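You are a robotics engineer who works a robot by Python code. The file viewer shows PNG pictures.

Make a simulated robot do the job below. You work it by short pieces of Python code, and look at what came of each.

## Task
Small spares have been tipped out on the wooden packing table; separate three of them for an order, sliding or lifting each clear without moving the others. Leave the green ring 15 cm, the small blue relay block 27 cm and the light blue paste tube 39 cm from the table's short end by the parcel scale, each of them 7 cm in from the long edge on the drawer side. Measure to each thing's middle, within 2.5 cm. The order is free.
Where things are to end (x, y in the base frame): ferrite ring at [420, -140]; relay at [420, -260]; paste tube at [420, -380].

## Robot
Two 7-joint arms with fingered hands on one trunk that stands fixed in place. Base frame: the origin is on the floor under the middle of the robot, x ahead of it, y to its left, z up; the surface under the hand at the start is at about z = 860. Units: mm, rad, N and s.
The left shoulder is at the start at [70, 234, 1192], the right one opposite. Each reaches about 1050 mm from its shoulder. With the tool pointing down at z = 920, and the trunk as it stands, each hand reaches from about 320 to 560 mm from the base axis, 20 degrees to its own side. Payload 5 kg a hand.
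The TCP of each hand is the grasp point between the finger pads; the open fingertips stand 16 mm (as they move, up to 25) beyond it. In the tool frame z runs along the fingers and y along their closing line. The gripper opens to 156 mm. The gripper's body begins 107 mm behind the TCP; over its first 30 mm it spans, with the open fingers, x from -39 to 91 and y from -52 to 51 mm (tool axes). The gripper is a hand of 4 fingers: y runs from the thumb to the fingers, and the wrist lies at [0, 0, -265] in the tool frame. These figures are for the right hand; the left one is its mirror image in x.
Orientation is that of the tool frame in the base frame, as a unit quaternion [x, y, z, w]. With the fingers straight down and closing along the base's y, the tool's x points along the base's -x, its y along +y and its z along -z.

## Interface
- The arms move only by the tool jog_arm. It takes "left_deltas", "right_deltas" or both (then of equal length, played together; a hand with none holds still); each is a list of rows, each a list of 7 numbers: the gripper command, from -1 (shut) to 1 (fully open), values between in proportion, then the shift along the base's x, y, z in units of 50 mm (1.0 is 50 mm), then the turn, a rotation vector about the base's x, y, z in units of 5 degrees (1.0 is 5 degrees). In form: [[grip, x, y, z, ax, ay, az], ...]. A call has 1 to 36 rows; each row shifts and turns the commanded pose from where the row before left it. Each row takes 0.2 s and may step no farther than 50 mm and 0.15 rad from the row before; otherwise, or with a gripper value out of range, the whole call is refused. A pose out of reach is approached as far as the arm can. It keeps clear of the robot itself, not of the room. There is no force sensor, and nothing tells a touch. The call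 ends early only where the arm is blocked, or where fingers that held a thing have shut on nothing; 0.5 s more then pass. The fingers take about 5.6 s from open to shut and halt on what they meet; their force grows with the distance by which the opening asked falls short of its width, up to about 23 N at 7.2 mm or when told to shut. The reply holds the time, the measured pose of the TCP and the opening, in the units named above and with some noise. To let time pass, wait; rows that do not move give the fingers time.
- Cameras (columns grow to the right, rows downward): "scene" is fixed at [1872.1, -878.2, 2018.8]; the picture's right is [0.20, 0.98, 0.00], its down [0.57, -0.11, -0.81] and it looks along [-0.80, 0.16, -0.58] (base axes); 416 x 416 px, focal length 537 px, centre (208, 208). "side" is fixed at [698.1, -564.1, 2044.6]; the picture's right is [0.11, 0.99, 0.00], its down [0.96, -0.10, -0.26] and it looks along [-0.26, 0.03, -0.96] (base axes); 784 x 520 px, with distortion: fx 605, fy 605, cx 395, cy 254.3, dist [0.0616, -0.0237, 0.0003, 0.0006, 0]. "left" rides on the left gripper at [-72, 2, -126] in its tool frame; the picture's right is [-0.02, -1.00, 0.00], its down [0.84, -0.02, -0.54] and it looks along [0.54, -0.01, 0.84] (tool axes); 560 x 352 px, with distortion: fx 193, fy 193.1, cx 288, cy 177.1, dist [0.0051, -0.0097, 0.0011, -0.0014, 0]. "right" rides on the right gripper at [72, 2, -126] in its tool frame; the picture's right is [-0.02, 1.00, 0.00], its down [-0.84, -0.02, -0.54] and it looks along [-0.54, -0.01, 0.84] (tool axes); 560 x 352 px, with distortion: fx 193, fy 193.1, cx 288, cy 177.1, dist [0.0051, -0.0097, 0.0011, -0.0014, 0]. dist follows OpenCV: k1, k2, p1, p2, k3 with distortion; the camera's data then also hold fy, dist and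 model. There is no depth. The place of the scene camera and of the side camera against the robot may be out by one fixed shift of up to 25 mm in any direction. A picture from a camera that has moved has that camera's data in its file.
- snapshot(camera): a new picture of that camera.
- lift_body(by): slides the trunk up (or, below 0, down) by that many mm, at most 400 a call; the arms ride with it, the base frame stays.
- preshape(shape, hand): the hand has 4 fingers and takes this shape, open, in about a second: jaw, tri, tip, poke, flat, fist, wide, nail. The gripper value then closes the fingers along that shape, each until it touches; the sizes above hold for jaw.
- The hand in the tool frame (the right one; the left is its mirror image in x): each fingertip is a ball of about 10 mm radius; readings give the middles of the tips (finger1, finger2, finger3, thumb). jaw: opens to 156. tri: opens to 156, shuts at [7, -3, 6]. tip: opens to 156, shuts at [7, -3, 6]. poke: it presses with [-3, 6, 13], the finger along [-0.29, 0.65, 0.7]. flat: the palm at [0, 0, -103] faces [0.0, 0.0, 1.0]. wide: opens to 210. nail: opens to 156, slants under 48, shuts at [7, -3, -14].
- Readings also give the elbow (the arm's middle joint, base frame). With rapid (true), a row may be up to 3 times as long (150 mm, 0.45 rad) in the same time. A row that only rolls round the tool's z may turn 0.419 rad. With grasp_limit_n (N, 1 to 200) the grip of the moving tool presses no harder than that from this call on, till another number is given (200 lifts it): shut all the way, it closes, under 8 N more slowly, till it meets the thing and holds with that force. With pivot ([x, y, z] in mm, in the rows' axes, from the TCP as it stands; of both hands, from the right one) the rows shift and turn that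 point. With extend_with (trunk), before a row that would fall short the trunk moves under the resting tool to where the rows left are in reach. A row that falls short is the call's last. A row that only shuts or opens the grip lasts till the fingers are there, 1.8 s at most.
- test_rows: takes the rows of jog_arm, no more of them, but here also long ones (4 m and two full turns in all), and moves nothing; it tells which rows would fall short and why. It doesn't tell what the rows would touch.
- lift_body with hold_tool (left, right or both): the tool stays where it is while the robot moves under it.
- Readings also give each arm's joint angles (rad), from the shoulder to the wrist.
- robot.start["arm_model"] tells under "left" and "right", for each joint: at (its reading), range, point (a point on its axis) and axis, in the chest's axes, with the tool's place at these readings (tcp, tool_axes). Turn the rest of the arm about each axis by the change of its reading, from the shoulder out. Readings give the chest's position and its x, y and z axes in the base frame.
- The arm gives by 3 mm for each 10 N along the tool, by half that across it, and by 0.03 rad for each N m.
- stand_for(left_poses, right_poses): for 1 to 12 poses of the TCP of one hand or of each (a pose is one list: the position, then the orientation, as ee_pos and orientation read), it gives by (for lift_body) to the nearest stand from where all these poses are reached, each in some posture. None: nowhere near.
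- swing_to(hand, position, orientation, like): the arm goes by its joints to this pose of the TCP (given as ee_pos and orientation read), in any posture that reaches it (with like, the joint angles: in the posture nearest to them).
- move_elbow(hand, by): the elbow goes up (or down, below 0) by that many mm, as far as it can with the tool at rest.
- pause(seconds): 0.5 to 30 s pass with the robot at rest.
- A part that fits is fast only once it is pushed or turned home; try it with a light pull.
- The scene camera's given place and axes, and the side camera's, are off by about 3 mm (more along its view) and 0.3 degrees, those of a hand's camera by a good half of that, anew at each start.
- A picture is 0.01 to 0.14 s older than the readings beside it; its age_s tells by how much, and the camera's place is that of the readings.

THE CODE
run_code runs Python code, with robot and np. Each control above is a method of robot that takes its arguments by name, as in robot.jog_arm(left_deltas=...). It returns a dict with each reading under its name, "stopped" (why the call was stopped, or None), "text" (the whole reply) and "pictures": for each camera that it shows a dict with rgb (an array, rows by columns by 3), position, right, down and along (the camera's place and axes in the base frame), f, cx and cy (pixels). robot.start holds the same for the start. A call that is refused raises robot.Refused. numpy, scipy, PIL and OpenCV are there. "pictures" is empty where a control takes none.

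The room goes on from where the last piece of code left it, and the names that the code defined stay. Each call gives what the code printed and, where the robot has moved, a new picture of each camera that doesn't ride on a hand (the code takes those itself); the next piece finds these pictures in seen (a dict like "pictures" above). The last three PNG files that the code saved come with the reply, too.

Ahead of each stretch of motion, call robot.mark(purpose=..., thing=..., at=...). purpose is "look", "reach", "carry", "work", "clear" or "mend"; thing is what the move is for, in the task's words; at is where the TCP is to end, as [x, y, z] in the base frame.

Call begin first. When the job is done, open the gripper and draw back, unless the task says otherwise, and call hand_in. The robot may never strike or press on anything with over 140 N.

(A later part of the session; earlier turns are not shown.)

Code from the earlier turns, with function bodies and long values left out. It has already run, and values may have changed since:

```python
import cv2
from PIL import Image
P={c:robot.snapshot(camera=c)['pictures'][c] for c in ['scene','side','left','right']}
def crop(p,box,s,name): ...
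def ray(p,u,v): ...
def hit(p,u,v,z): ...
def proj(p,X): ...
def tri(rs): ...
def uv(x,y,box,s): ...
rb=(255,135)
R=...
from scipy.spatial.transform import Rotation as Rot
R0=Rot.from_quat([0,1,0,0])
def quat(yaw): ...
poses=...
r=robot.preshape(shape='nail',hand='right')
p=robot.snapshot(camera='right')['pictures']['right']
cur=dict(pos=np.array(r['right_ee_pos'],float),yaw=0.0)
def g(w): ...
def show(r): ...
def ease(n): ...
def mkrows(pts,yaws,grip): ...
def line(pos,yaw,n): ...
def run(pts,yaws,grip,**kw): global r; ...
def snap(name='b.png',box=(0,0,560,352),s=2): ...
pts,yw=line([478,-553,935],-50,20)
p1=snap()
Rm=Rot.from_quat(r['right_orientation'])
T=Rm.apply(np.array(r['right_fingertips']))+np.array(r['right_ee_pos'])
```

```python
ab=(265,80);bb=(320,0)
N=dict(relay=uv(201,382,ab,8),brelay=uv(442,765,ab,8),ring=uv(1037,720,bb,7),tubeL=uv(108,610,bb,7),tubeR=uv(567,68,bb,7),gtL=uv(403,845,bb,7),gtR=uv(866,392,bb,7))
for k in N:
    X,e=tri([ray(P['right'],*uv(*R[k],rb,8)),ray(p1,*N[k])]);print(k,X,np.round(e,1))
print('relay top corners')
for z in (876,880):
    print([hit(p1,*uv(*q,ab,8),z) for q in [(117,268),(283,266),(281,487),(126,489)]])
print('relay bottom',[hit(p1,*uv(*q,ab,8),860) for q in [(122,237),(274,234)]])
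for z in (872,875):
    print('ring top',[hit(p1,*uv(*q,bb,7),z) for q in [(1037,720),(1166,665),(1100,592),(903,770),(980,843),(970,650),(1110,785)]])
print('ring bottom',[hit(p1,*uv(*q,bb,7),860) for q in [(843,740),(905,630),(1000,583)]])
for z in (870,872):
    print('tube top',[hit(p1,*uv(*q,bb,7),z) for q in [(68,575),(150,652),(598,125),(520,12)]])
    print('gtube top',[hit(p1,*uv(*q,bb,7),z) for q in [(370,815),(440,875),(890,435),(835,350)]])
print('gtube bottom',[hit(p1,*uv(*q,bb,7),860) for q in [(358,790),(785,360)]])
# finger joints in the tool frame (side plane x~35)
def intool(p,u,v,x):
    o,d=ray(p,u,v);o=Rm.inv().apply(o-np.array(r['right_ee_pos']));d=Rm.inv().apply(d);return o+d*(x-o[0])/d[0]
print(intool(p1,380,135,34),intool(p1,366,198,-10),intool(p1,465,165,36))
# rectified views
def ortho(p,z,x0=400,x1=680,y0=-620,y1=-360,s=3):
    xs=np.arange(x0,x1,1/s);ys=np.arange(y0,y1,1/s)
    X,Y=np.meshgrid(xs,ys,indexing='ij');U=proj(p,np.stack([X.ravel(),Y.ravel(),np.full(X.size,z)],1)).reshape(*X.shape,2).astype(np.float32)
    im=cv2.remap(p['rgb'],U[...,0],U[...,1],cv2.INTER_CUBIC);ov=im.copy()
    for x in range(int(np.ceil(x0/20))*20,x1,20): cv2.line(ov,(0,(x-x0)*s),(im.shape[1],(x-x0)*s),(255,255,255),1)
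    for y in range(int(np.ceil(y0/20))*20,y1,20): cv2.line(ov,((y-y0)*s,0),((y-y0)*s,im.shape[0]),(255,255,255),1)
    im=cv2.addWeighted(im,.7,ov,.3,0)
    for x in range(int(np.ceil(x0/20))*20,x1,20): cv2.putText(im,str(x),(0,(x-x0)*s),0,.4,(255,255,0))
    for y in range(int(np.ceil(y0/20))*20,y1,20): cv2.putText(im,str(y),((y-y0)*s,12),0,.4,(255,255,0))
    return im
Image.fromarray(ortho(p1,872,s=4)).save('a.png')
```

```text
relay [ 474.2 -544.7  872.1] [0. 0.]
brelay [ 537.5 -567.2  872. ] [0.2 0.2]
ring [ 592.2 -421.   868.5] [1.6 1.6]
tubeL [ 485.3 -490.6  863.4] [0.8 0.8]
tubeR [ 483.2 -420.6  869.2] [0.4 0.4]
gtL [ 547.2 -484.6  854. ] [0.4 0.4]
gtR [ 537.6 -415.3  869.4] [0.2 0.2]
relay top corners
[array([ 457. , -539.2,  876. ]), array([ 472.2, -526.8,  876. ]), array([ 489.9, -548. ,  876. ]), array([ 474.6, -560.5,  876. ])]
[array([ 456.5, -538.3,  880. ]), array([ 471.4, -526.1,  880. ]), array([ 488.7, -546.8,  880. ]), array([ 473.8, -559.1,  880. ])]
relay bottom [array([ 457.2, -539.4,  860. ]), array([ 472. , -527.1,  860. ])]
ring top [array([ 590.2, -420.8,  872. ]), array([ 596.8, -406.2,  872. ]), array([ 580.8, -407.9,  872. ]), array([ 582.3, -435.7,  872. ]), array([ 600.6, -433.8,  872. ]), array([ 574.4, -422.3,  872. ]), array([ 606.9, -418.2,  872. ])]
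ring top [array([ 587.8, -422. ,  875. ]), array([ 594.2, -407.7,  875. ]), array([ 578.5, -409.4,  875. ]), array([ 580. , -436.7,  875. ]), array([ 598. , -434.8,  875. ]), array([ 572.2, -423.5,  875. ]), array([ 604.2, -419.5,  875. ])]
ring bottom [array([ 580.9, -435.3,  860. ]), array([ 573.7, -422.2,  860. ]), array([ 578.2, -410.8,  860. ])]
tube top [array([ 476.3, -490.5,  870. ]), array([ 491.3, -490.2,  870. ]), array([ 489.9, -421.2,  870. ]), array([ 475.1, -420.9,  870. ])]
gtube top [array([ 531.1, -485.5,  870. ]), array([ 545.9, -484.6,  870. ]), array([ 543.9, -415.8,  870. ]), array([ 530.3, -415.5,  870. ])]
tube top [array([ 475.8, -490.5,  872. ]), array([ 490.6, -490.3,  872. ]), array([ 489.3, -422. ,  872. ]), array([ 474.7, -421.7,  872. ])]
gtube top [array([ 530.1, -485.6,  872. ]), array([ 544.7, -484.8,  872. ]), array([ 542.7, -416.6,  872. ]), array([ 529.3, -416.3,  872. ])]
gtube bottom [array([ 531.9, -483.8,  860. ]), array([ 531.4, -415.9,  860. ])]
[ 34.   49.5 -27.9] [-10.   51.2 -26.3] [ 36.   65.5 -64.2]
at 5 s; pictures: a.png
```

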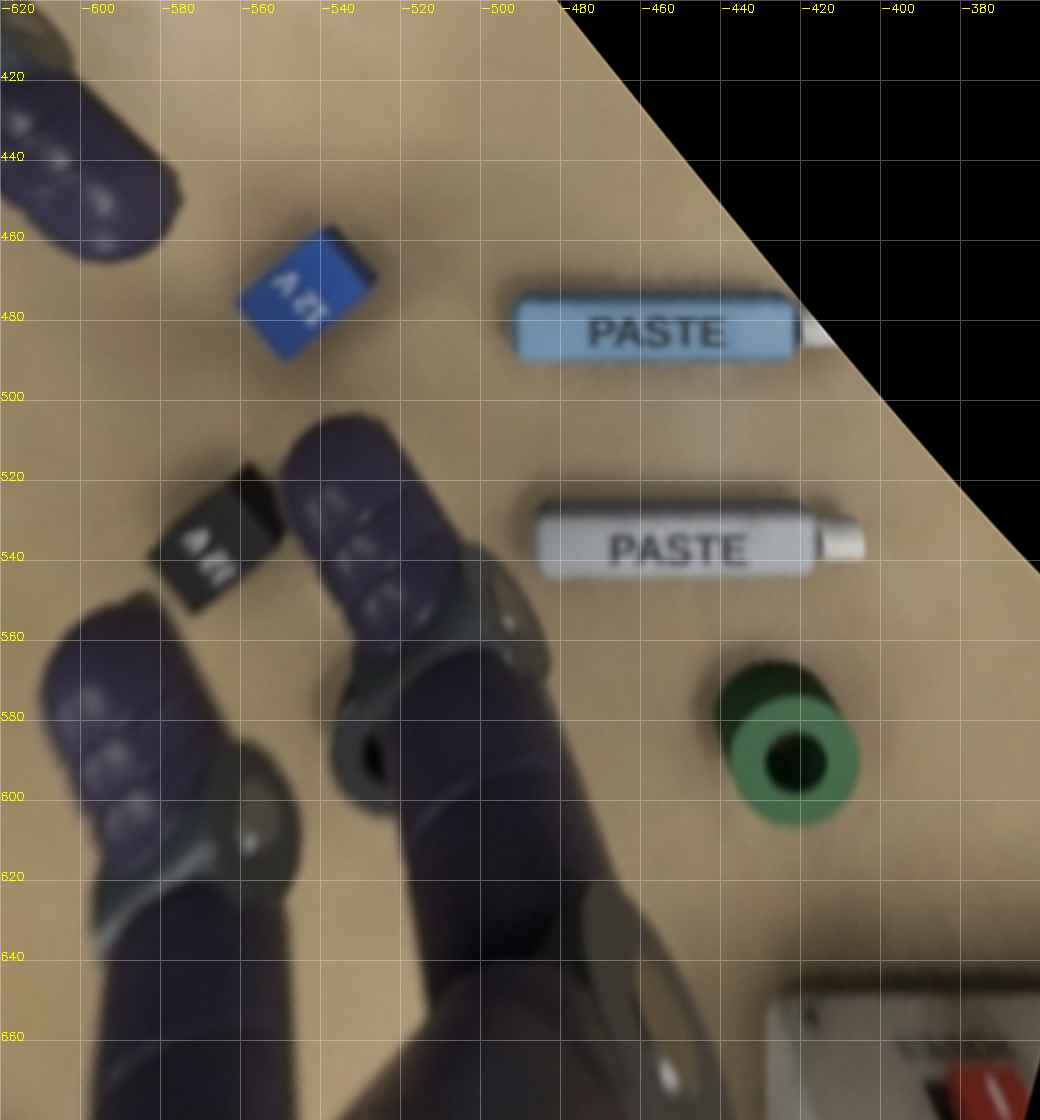

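```python
from scipy.spatial.transform import Slerp
def ori(yaw,tilt=0): return Rot.from_euler('z',yaw,degrees=True)*R0*Rot.from_euler('y',-tilt,degrees=True)
CP=np.array([22.3,0,-13.3]); CM=np.array([0,0,-13.3])
def here(c):
    Rm=Rot.from_quat(r['right_orientation']);return np.array(r['right_ee_pos'])+Rm.apply(c),Rm
def rows_for(pts,rots,c,grip):
    T=np.array(pts)-rots.apply(c);gs=np.broadcast_to(grip,(len(T)-1,));rows=[]
    for i in range(1,len(T)):
        rows.append([float(gs[i-1]),*map(float,(T[i]-T[i-1])/50),*map(float,(rots[i]*rots[i-1].inv()).as_rotvec(degrees=True)/5)])
    return rows
def straight(to,Rt,n,c,grip):
    p0,Ra=here(c);s=ease(n)
    if Rt is None: Rt=Ra
    return rows_for(p0+s[:,None]*(np.array(to,float)-p0),Slerp([0,1],Rot.concatenate([Ra,Rt]))(np.clip(s,0,1)),c,grip)
def go(rows,**kw):
    global r
    r=robot.jog_arm(right_deltas=rows,**kw);show(r);print(' pinch',here(CP)[0],'mid',here(CM)[0])
def tcp(pt,Rt,c): return [float(round(v,1)) for v in np.array(pt)-Rt.apply(c)]
Rr=ori(-50.5,30)
robot.mark(purpose='reach',thing='small blue relay block',at=tcp([474,-544,871.5],Rr,CP))
rows=straight([474,-544,897],Rr,8,CP,g(31))
t=robot.test_rows(right_deltas=rows)['text'];print(t)
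if t.startswith('every'):
    go(rows);p2=snap();crop(p2,(230,100,370,220),8,'a.png')
```

```text
every row is in reach
right fingertips at the last pose, as now bent (base frame): [[495.0, -527.0, 897.0], [519.0, -556.0, 919.0], [477.0, -590.0, 919.0], [454.0, -562.0, 896.0]]
t 8.1 stopped None pos [489.3, -564.6, 894.6] q [0.412, 0.873, -0.112, 0.235] w 30.4
 tips tool [[21.4, 25.6, -13.8], [-22.2, 24.9, -14.4], [-22.4, -24.8, -14.1], [21.8, -25.0, -13.5]]
 tips base [[492.9, -528.7, 895.7], [516.2, -558.0, 918.2], [478.0, -589.8, 918.1], [453.7, -560.7, 895.4]]
 joints [0.131, 2.169, -0.564, 2.051, -1.784, 0.805, 2.997] elbow [72.0, -531.2, 1376.5] chest [0.5, 0.7, 1192.6]
 pinch [ 472.8 -544.5  894.9] mid [ 485.1 -559.4  906.1]
at 8 s; pictures: scene, side, b.png, a.png
```

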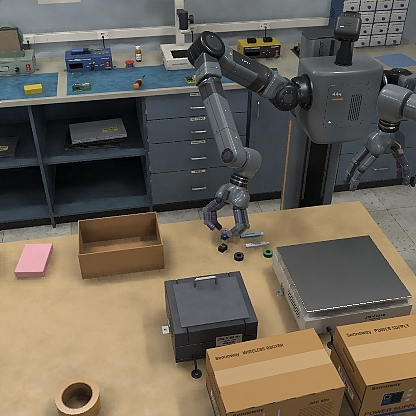

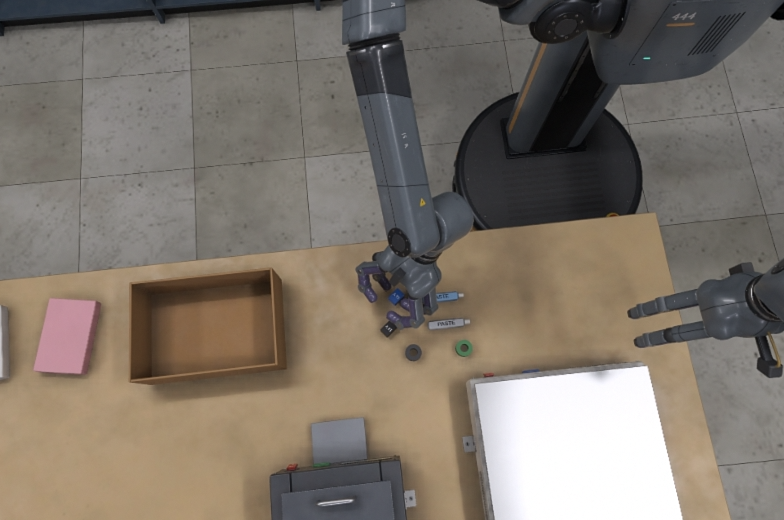

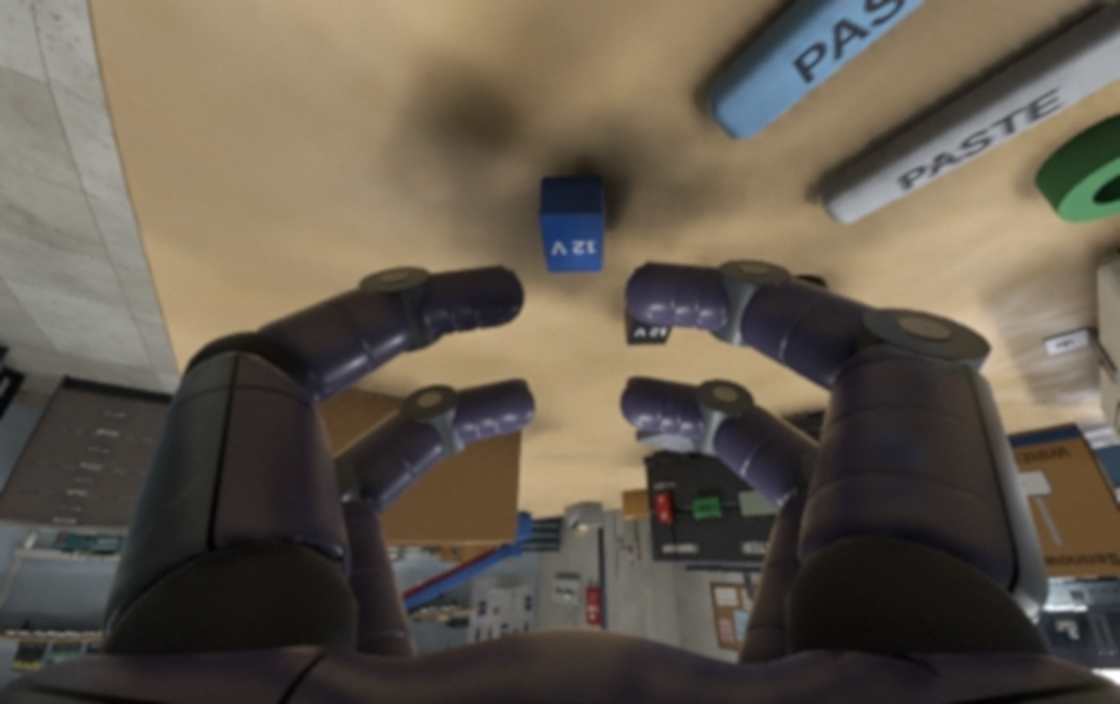

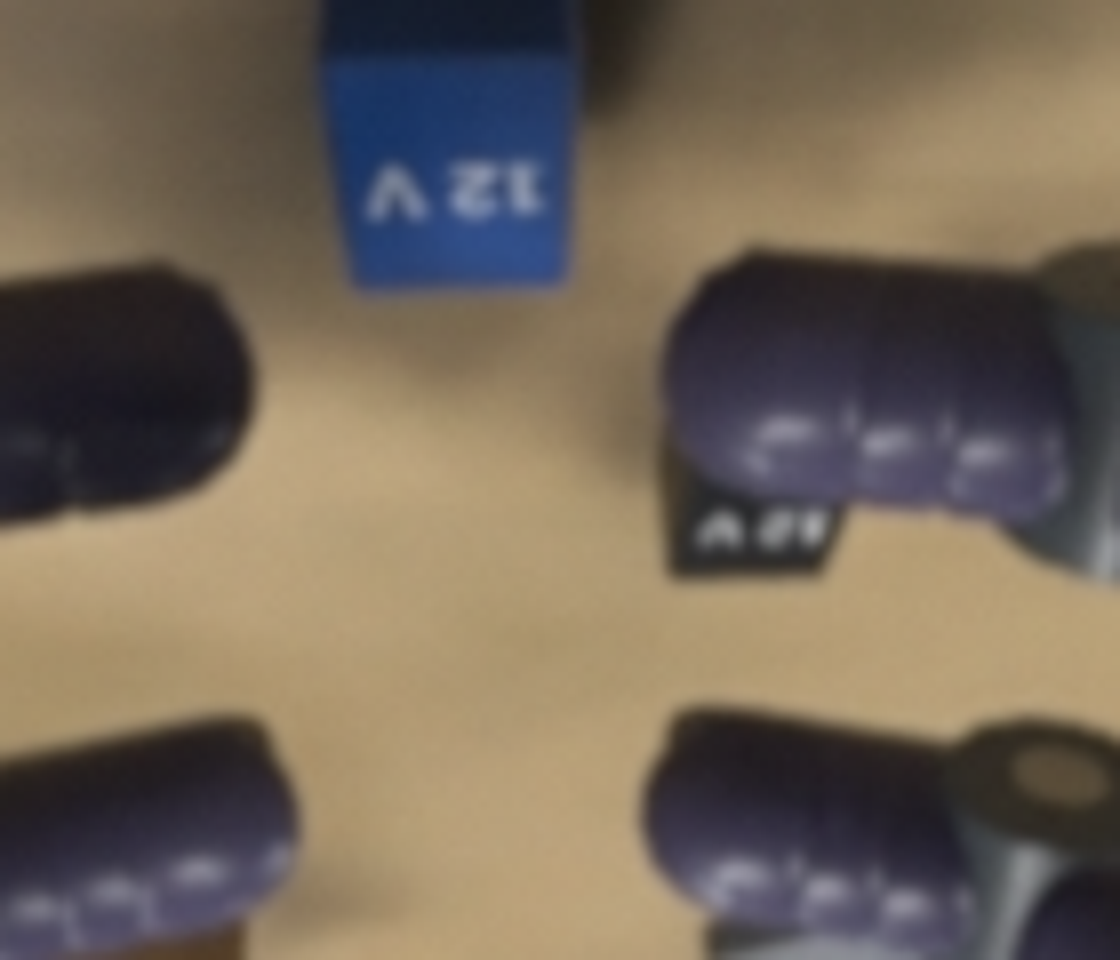

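```python
cb=(230,100)
A=[(117,268),(283,266),(281,487),(126,489)];B=[(322,57),(581,50),(566,287),(354,293)]
Xs=[]
for a,b in zip(A,B):
    X,e=tri([ray(p1,*uv(*a,ab,8)),ray(p2,*uv(*b,cb,8))]);Xs.append(X);print(X,np.round(e,1))
print('mean',np.mean(Xs,0))
for a,b in zip([(122,237),(274,234)],[(542,178),(602,176)]):
    print(tri([ray(p1,*uv(*a,ab,8)),ray(p2,*uv(*b,(0,0),2))]))
for a,b in zip([(374,843),(505,843)],[(668,578),(824,574)]):
    print('black',tri([ray(p1,*uv(*a,ab,8)),ray(p2,*uv(*b,cb,8))]))
print('tube corner',tri([ray(p1,*uv(150,650,bb,7)),ray(p2,*uv(742,140,(0,0),2))]))
print('gtube corner',tri([ray(p1,*uv(440,872,bb,7)),ray(p2,*uv(845,224,(0,0),2))]))
print(robot.test_rows(right_deltas=straight([474,-544,871.5],Rr,4,CP,g(31)))['text'])
```

```text
[ 456.5 -539.3  876.7] [0.5 0.5]
[ 471.8 -527.   876.3] [0.4 0.4]
[ 489.3 -548.2  876.6] [0.6 0.6]
[ 474.  -560.4  877. ] [0.5 0.5]
mean [ 472.9 -543.7  876.6]
(array([ 456.8, -539.5,  860.4]), [np.float64(0.45957683816549316), np.float64(0.45957683816555006)])
(array([ 471.8, -527.3,  859.9]), [np.float64(0.4019593872390467), np.float64(0.40195938723901037)])
black (array([ 535.4, -581.5,  877.3]), [np.float64(0.6178364710913725), np.float64(0.6178364710913462)])
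black (array([ 550.8, -569.7,  876.8]), [np.float64(0.581312673010713), np.float64(0.5813126730108551)])
tube corner (array([ 491.8, -490.7,  865.8]), [np.float64(0.8922272364982209), np.float64(0.892227236498357)])
gtube corner (array([ 546.4, -484.9,  868. ]), [np.float64(0.7082659161192888), np.float64(0.7082659161193959)])
every row is in reach
right fingertips at the last pose, as now bent (base frame): [[495.0, -527.0, 873.0], [519.0, -557.0, 895.0], [480.0, -589.0, 895.0], [456.0, -559.0, 873.0]]
at 8 s; pictures: scene, side
```

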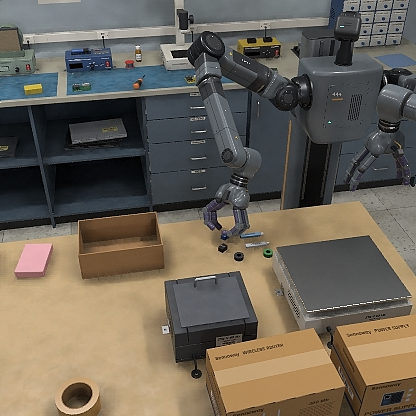

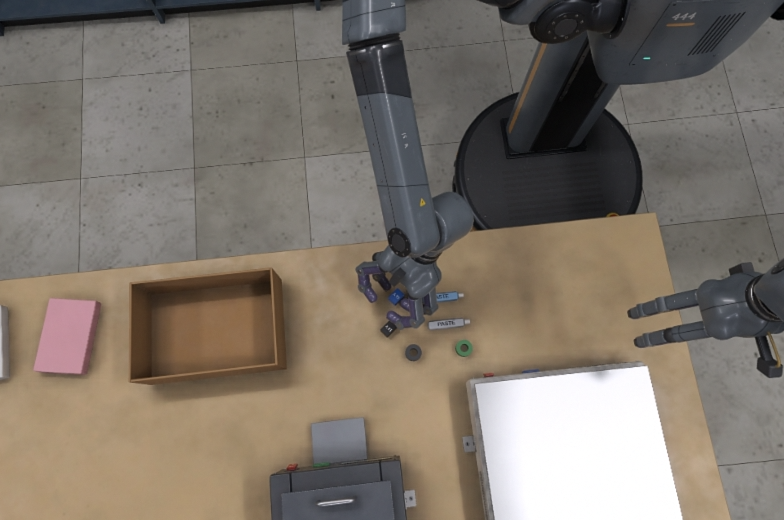

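```python
go(straight([472.8,-543.8,871.3],None,4,CP,g(31)))
pc=here(CP)[0]
if np.linalg.norm(pc[:2]-[473,-543.7])<3 and pc[2]<874:
    go([[-1,0,0,0,0,0,0]],grasp_limit_n=6)
p3=snap();crop(p3,(230,100,370,220),8,'a.png')
```

```text
t 10.2 stopped None pos [490.2, -565.3, 872.5] q [0.411, 0.874, -0.11, 0.235] w 30.4
 tips tool [[21.4, 25.6, -13.8], [-22.2, 24.9, -14.4], [-22.4, -24.8, -14.1], [21.8, -25.0, -13.5]]
 tips base [[493.7, -529.4, 873.7], [517.0, -558.7, 896.1], [478.9, -590.6, 895.9], [454.6, -561.5, 873.2]]
 joints [0.202, 2.053, -0.611, 2.044, -1.888, 0.874, 3.009] elbow [67.7, -553.0, 1337.0] chest [1.3, -1.1, 1191.9]
 pinch [ 473.6 -545.3  872.8] mid [ 485.9 -560.2  884. ]
t 12.2 stopped None pos [490.4, -565.5, 872.0] q [0.411, 0.874, -0.11, 0.235] w 8.1
 tips tool [[21.7, 18.0, -14.2], [-21.8, 7.0, -14.5], [-21.6, -6.8, -15.3], [21.8, -17.4, -14.0]]
 tips base [[487.7, -534.1, 873.4], [503.2, -570.0, 895.5], [492.2, -578.3, 896.1], [460.5, -556.7, 873.2]]
 joints [0.201, 2.053, -0.609, 2.044, -1.888, 0.876, 3.007] elbow [67.7, -553.0, 1337.0] chest [1.5, -1.3, 1191.8]
 pinch [ 473.8 -545.5  872.3] mid [ 486.1 -560.4  883.5]
at 12 s; pictures: scene, side, b.png, a.png
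```

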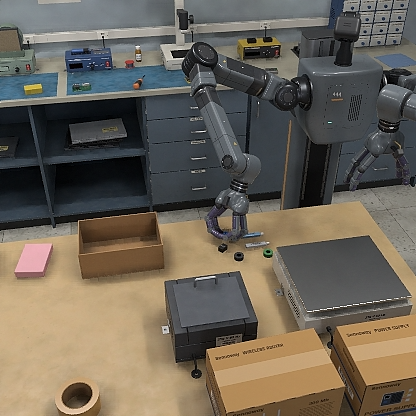

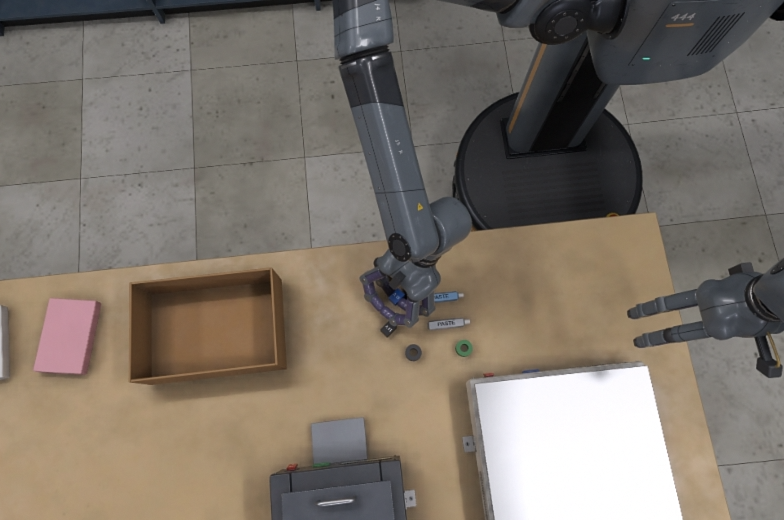

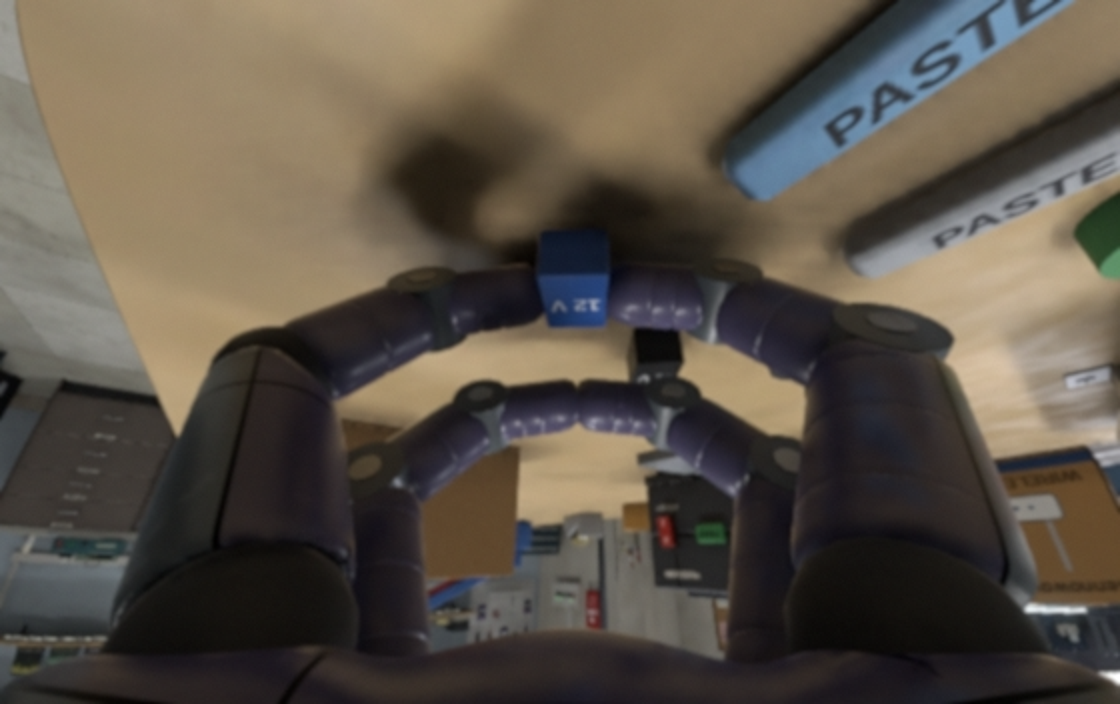

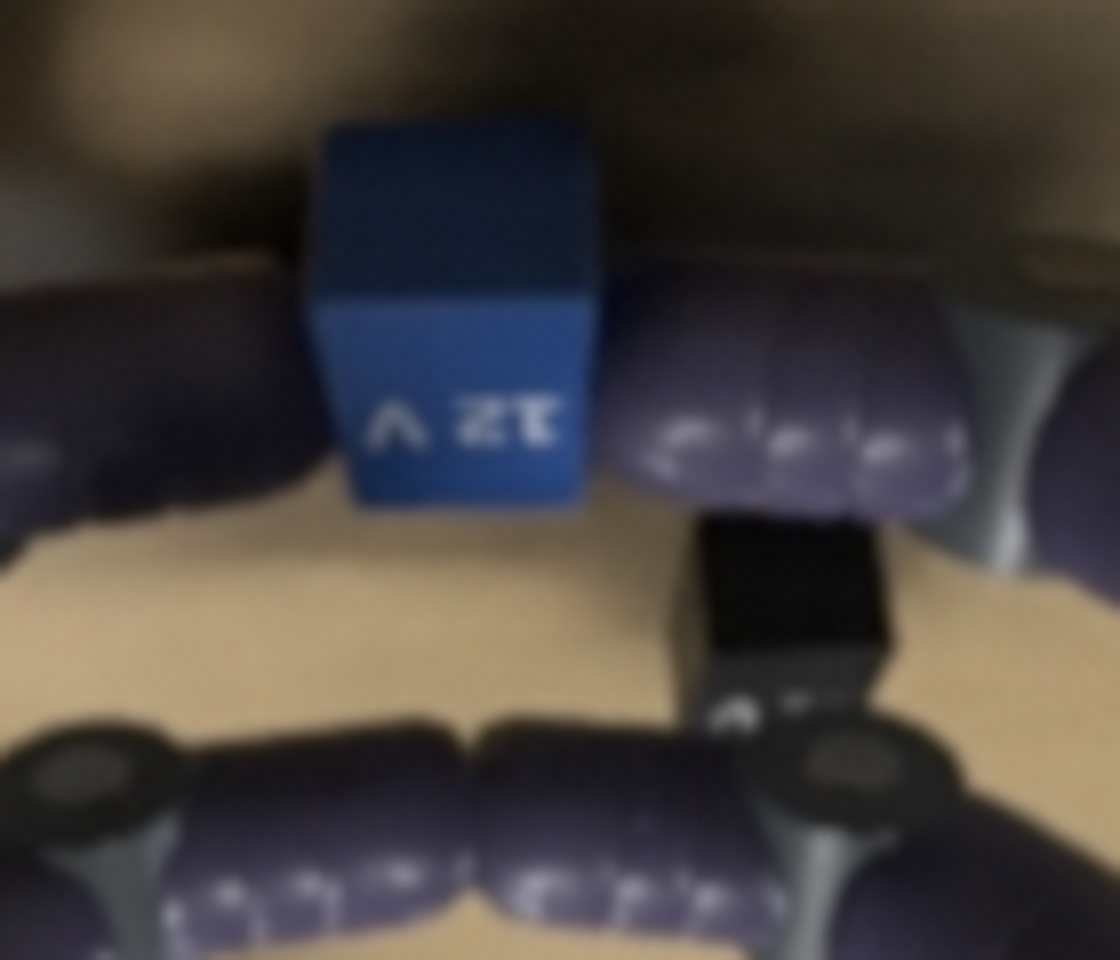

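```python
def sm(t,k=0.65):
    t=np.clip(t,0,1);return (1-k)*t+k*(3*t*t-2*t**3)
def arc(to,Rt,c,grip,ztop,nup=5,s0=3,nxy=12,ndn=6,e0=3,start=None):
    p0,Ra=here(c) if start is None else start
    to=np.array(to,float);n=s0+nxy+e0;i=np.arange(n+1)
    s=sm((i-s0)/nxy)
    pts=p0+s[:,None]*(to-p0)
    pts[:,2]=p0[2]+(ztop-p0[2])*sm(i/nup)+(to[2]-ztop)*sm((i-(n-ndn))/ndn)
    return rows_for(pts,Slerp([0,1],Rot.concatenate([Ra,Rt]))(np.clip(s,0,1)),c,grip)
Rn=here(CP)[1]
for dy,n in ((50.5,10),(95,15),(140.5,22)):
    Rt=Rot.from_euler('z',dy,degrees=True)*Rn
    rows=arc([420,-260,872.5],Rt,CP,-1,915,nxy=n)
    print(dy,len(rows),np.abs(np.array(rows)[:,4:]).max()*5,robot.test_rows(right_deltas=rows)['text'])
```

```text
50.5 16 6.625600000000002 right hand would fall short: row 13 (row 13: joint 4, 7 at its end (1 is at the shoulder); short by 10.0 mm and 0.017 rad; another posture of the arm reaches the last pose; with extend_with the robot looks for a place from which the rows are in reach)
right fingertips at the last pose, as now bent (base frame): [[420.0, -240.0, 873.0], [458.0, -251.0, 896.0], [458.0, -265.0, 896.0], [420.0, -275.0, 873.0]]
95 21 8.382518518518506 every row is in reach
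right fingertips at the last pose, as now bent (base frame): [[408.0, -245.0, 873.0], [442.0, -227.0, 896.0], [452.0, -237.0, 896.0], [432.0, -270.0, 873.0]]
140.5 28 8.44477836213375 every row is in reach
right fingertips at the last pose, as now bent (base frame): [[402.0, -258.0, 873.0], [413.0, -221.0, 896.0], [427.0, -221.0, 896.0], [437.0, -258.0, 873.0]]
at 12 s; pictures: scene, side
```

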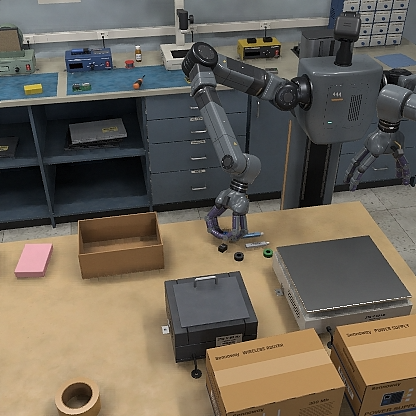

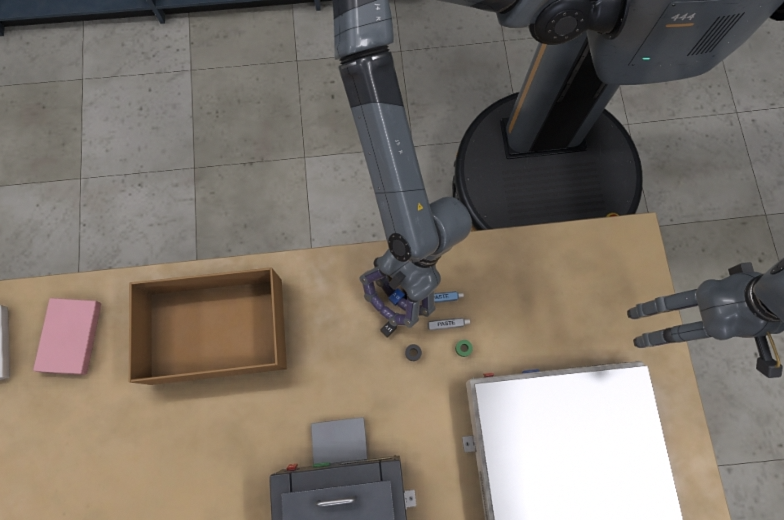

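```python
Rt=Rot.from_euler('z',140.5,degrees=True)*Rn
robot.mark(purpose='carry',thing='small blue relay block',at=tcp([420,-260,872.3],Rt,CP))
go(arc([420,-260,871.8],Rt,CP,-1,915,nxy=22))
p4=snap();crop(p4,(230,100,370,220),8,'a.png')
```

```text
t 16.0 stopped stopped in row 17 (right hand): the held thing left the tool; the commanded pose is now the measured one pos [458.6, -343.0, 916.7] q [-0.325, 0.909, 0.086, 0.246] w 0.0
 tips tool [[22.0, 7.2, -14.5], [-21.7, 7.0, -13.0], [-21.4, -7.3, -12.9], [22.2, -7.9, -13.8]]
 tips base [[433.7, -354.1, 918.1], [463.6, -329.8, 938.8], [472.5, -341.0, 938.6], [443.4, -365.7, 917.5]]
 joints [0.749, 2.072, -1.114, 2.258, -1.117, 0.66, 0.911] elbow [-14.7, -557.6, 1305.3] chest [1.5, -1.1, 1191.9]
 pinch [ 438.5 -359.4  917. ] mid [ 453.4 -347.2  928.2]
at 16 s; pictures: scene, side, b.png, a.png
```

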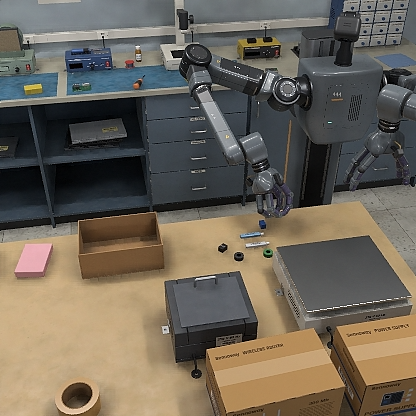

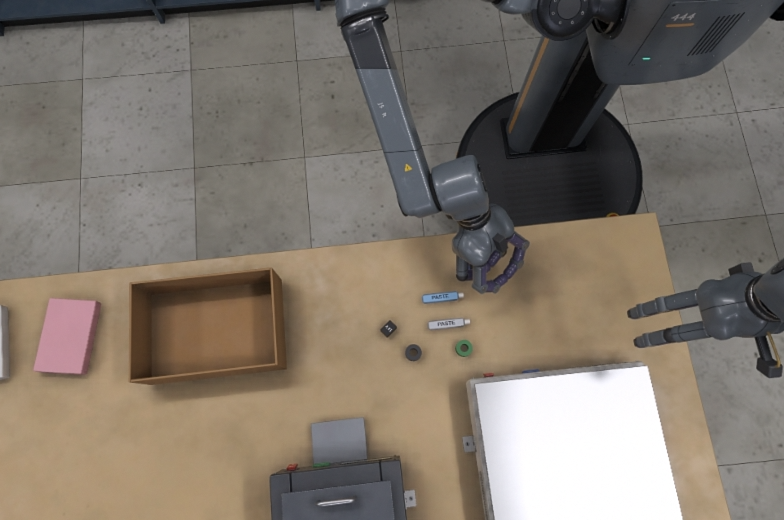

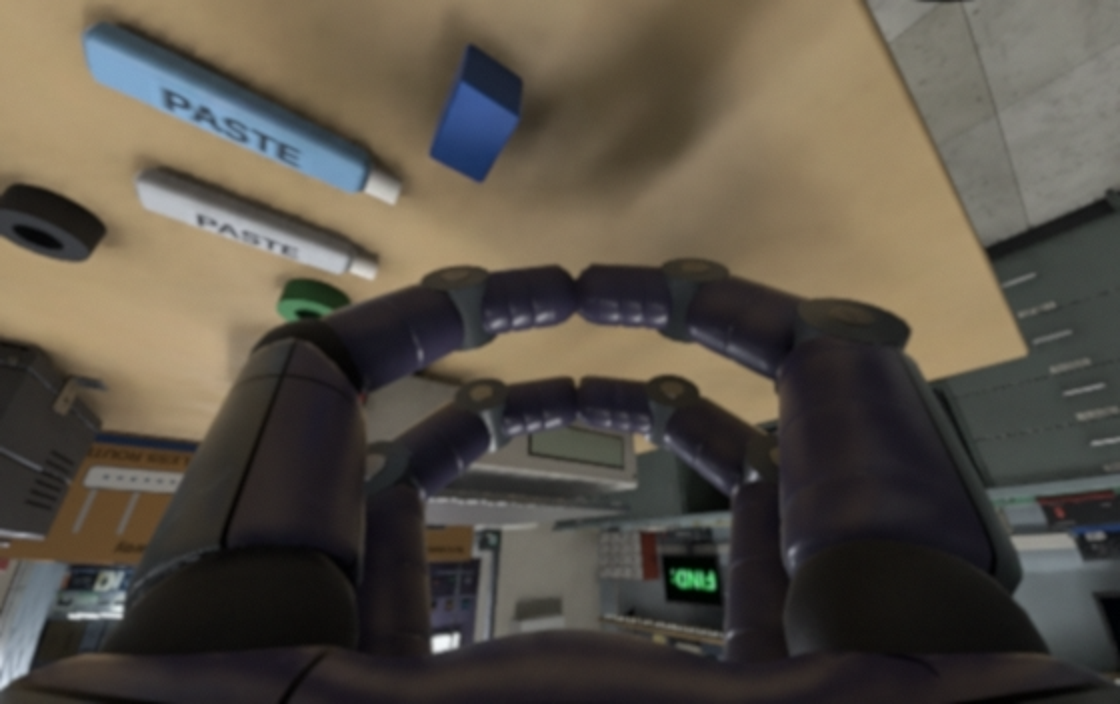

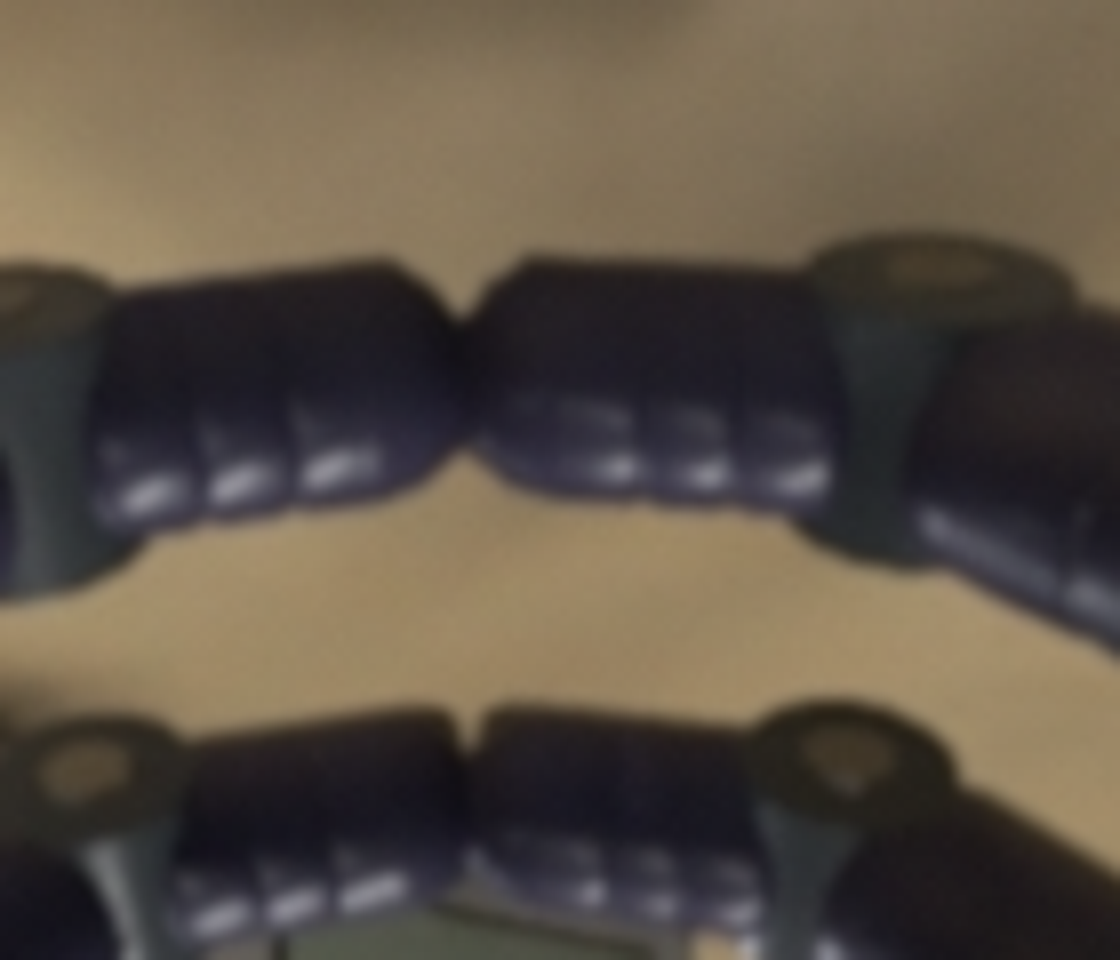

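```python
db=(195,10)
crop(p4,(195,10,285,100),11,'a.png')
sc=robot.snapshot(camera='scene')['pictures']['scene'];crop(sc,(215,195,295,265),12,'b.png')
pl=robot.snapshot(camera='left')['pictures']['left'];crop(pl,(380,90,540,220),7,'c.png')
for z in (876.5,880,888):
    print(z,[hit(p4,*uv(*q,(0,0),2),z) for q in [(462,81),(519,117),(481,183),(429,154)]])
print([hit(p4,*uv(*q,(0,0),2),860) for q in [(470,44),(523,81)]])
```

```text
876.5 [array([ 425.1, -409.2,  876.5]), array([ 424.2, -392. ,  876.5]), array([ 452.1, -390.6,  876.5]), array([ 452.1, -408.6,  876.5])]
880 [array([ 423.1, -409.6,  880. ]), array([ 422.2, -393. ,  880. ]), array([ 449.2, -391.6,  880. ]), array([ 449.3, -409. ,  880. ])]
888 [array([ 418.5, -410.5,  888. ]), array([ 417.6, -395.1,  888. ]), array([ 442.7, -393.9,  888. ]), array([ 442.7, -410. ,  888. ])]
[array([ 423.9, -409.5,  860. ]), array([ 423.1, -392.3,  860. ])]
at 16 s; pictures: a.png, b.png, c.png
```

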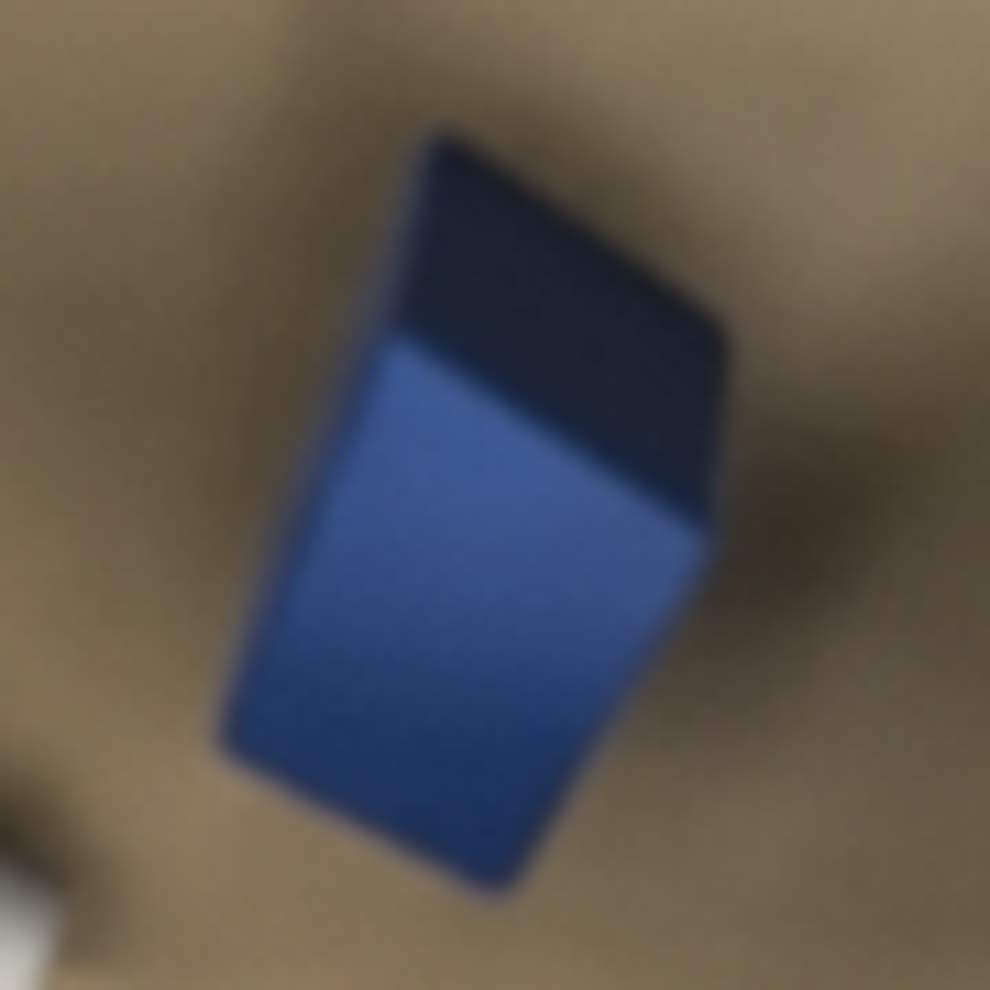

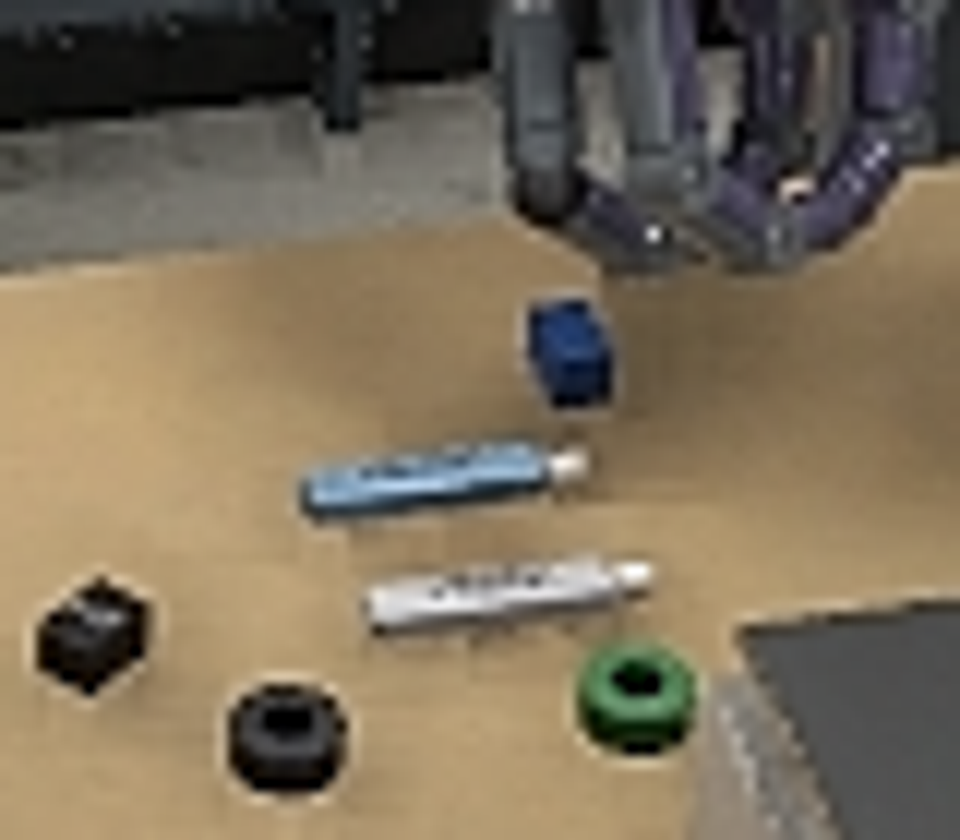

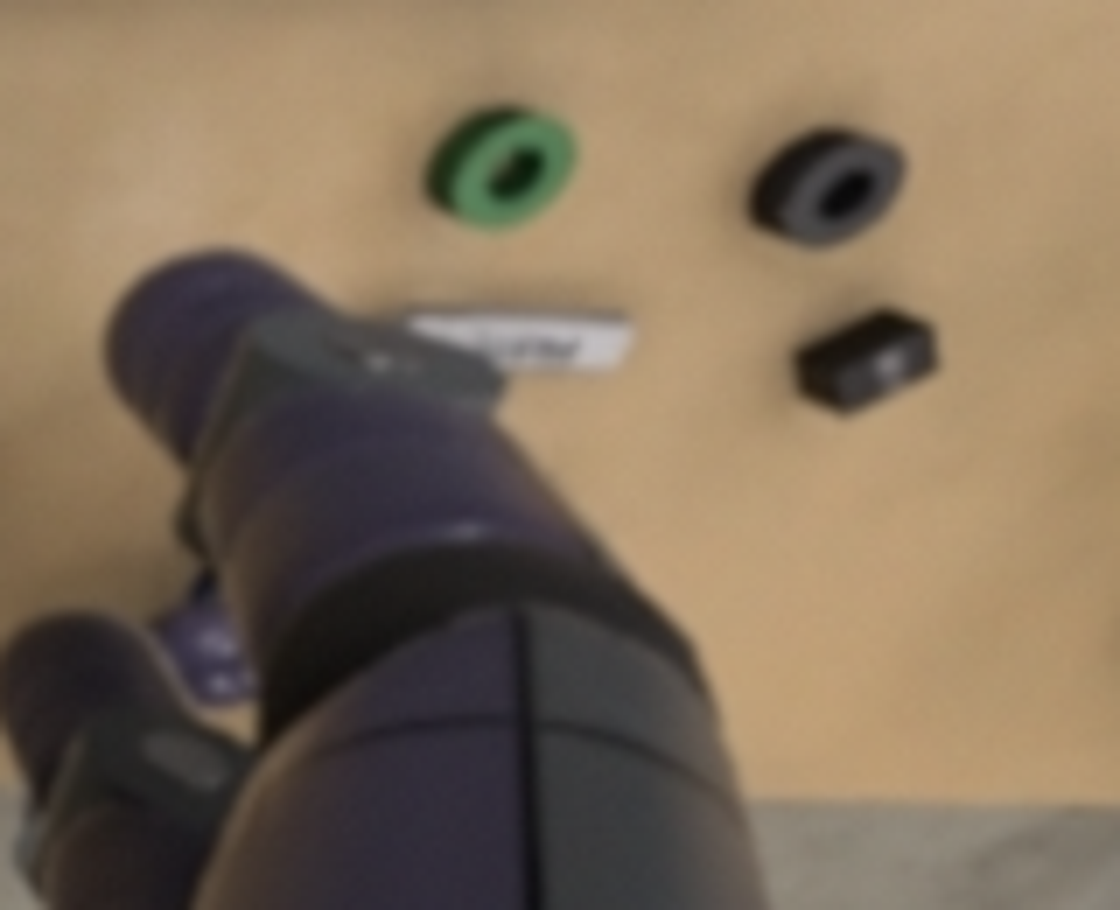

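```python
def avg(c,n=10):
    ps=[robot.snapshot(camera=c)['pictures'][c] for _ in range(n)]
    p=dict(ps[-1]);p['rgb']=np.mean([q['rgb'] for q in ps],0).round().astype(np.uint8);return p
sa=avg('scene');ra=avg('right');la=avg('left',3)
Image.fromarray(np.clip(sa['rgb'][215:233,254:272]*1.6,0,255).astype(np.uint8)).resize((720,720),Image.NEAREST).save('a.png')
print(sa['rgb'][219:231,257:268,0]);print(sa['rgb'][219:231,257:268,2])
Image.fromarray(np.clip(ra['rgb'][15:95,205:270]*2.0,0,255).astype(np.uint8)).resize((780,960),Image.BICUBIC).save('b.png')
crop(la,(0,0,560,352),2,'c.png');print(proj(la,[437,-392,870])*2, ra['position'])
```

```text
[[150 150 151 151 154 158 154 145 110 106 103]
 [150 153  95  93  66  26  26 114 112 108 105]
 [145 161  27  30  34  34  33  89 121 103 103]
 [148 160  31  43  35  33  33  31  86 102 100]
 [148 161  34  34  44  33  35  37  72 100  99]
 [144 133  36  38  41  57  50  44  32  88  98]
 [140 149  84  38  30   5   8  13   8  93  96]
 [132 132 101  43  31  16  21  21  13 106  97]
 [131 130 124  76  25  18  20  17  12 107  98]
 [125 120 112  94   6   9   8  47  56 102 100]
 [122 118 113 119 103 117 116 118 121 103  99]
 [118 113 110 111 109  95 103 112 114 111 114]]
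[[ 93  99 108 117 128 136 128 110  71  69  67]
 [ 95 112  78  99  86  54  43 104  80  68  66]
 [ 91 130  36  72  92  98  84 107 104  68  64]
 [ 95 134  51  99 106 108 100  72  89  76  63]
 [ 97 136  52  86 113 106 104  89  89  83  64]
 [ 94 106  48  80  98 118 109  92  55  77  66]
 [ 90 117  85  68  73  50  52  51  26  81  64]
 [ 82  93  88  60  63  51  55  50  25  90  64]
 [ 82  87  99  77  46  45  46  36  16  87  64]
 [ 76  75  78  79   8  17  13  46  42  74  63]
 [ 75  74  73  87  80  97  94  91  89  67  59]
 [ 77  73  71  73  73  60  66  72  73  69  71]]
[[818.9 356.4]] [ 359.6 -422.6  989.7]
at 16 s; pictures: a.png, b.png, c.png
```

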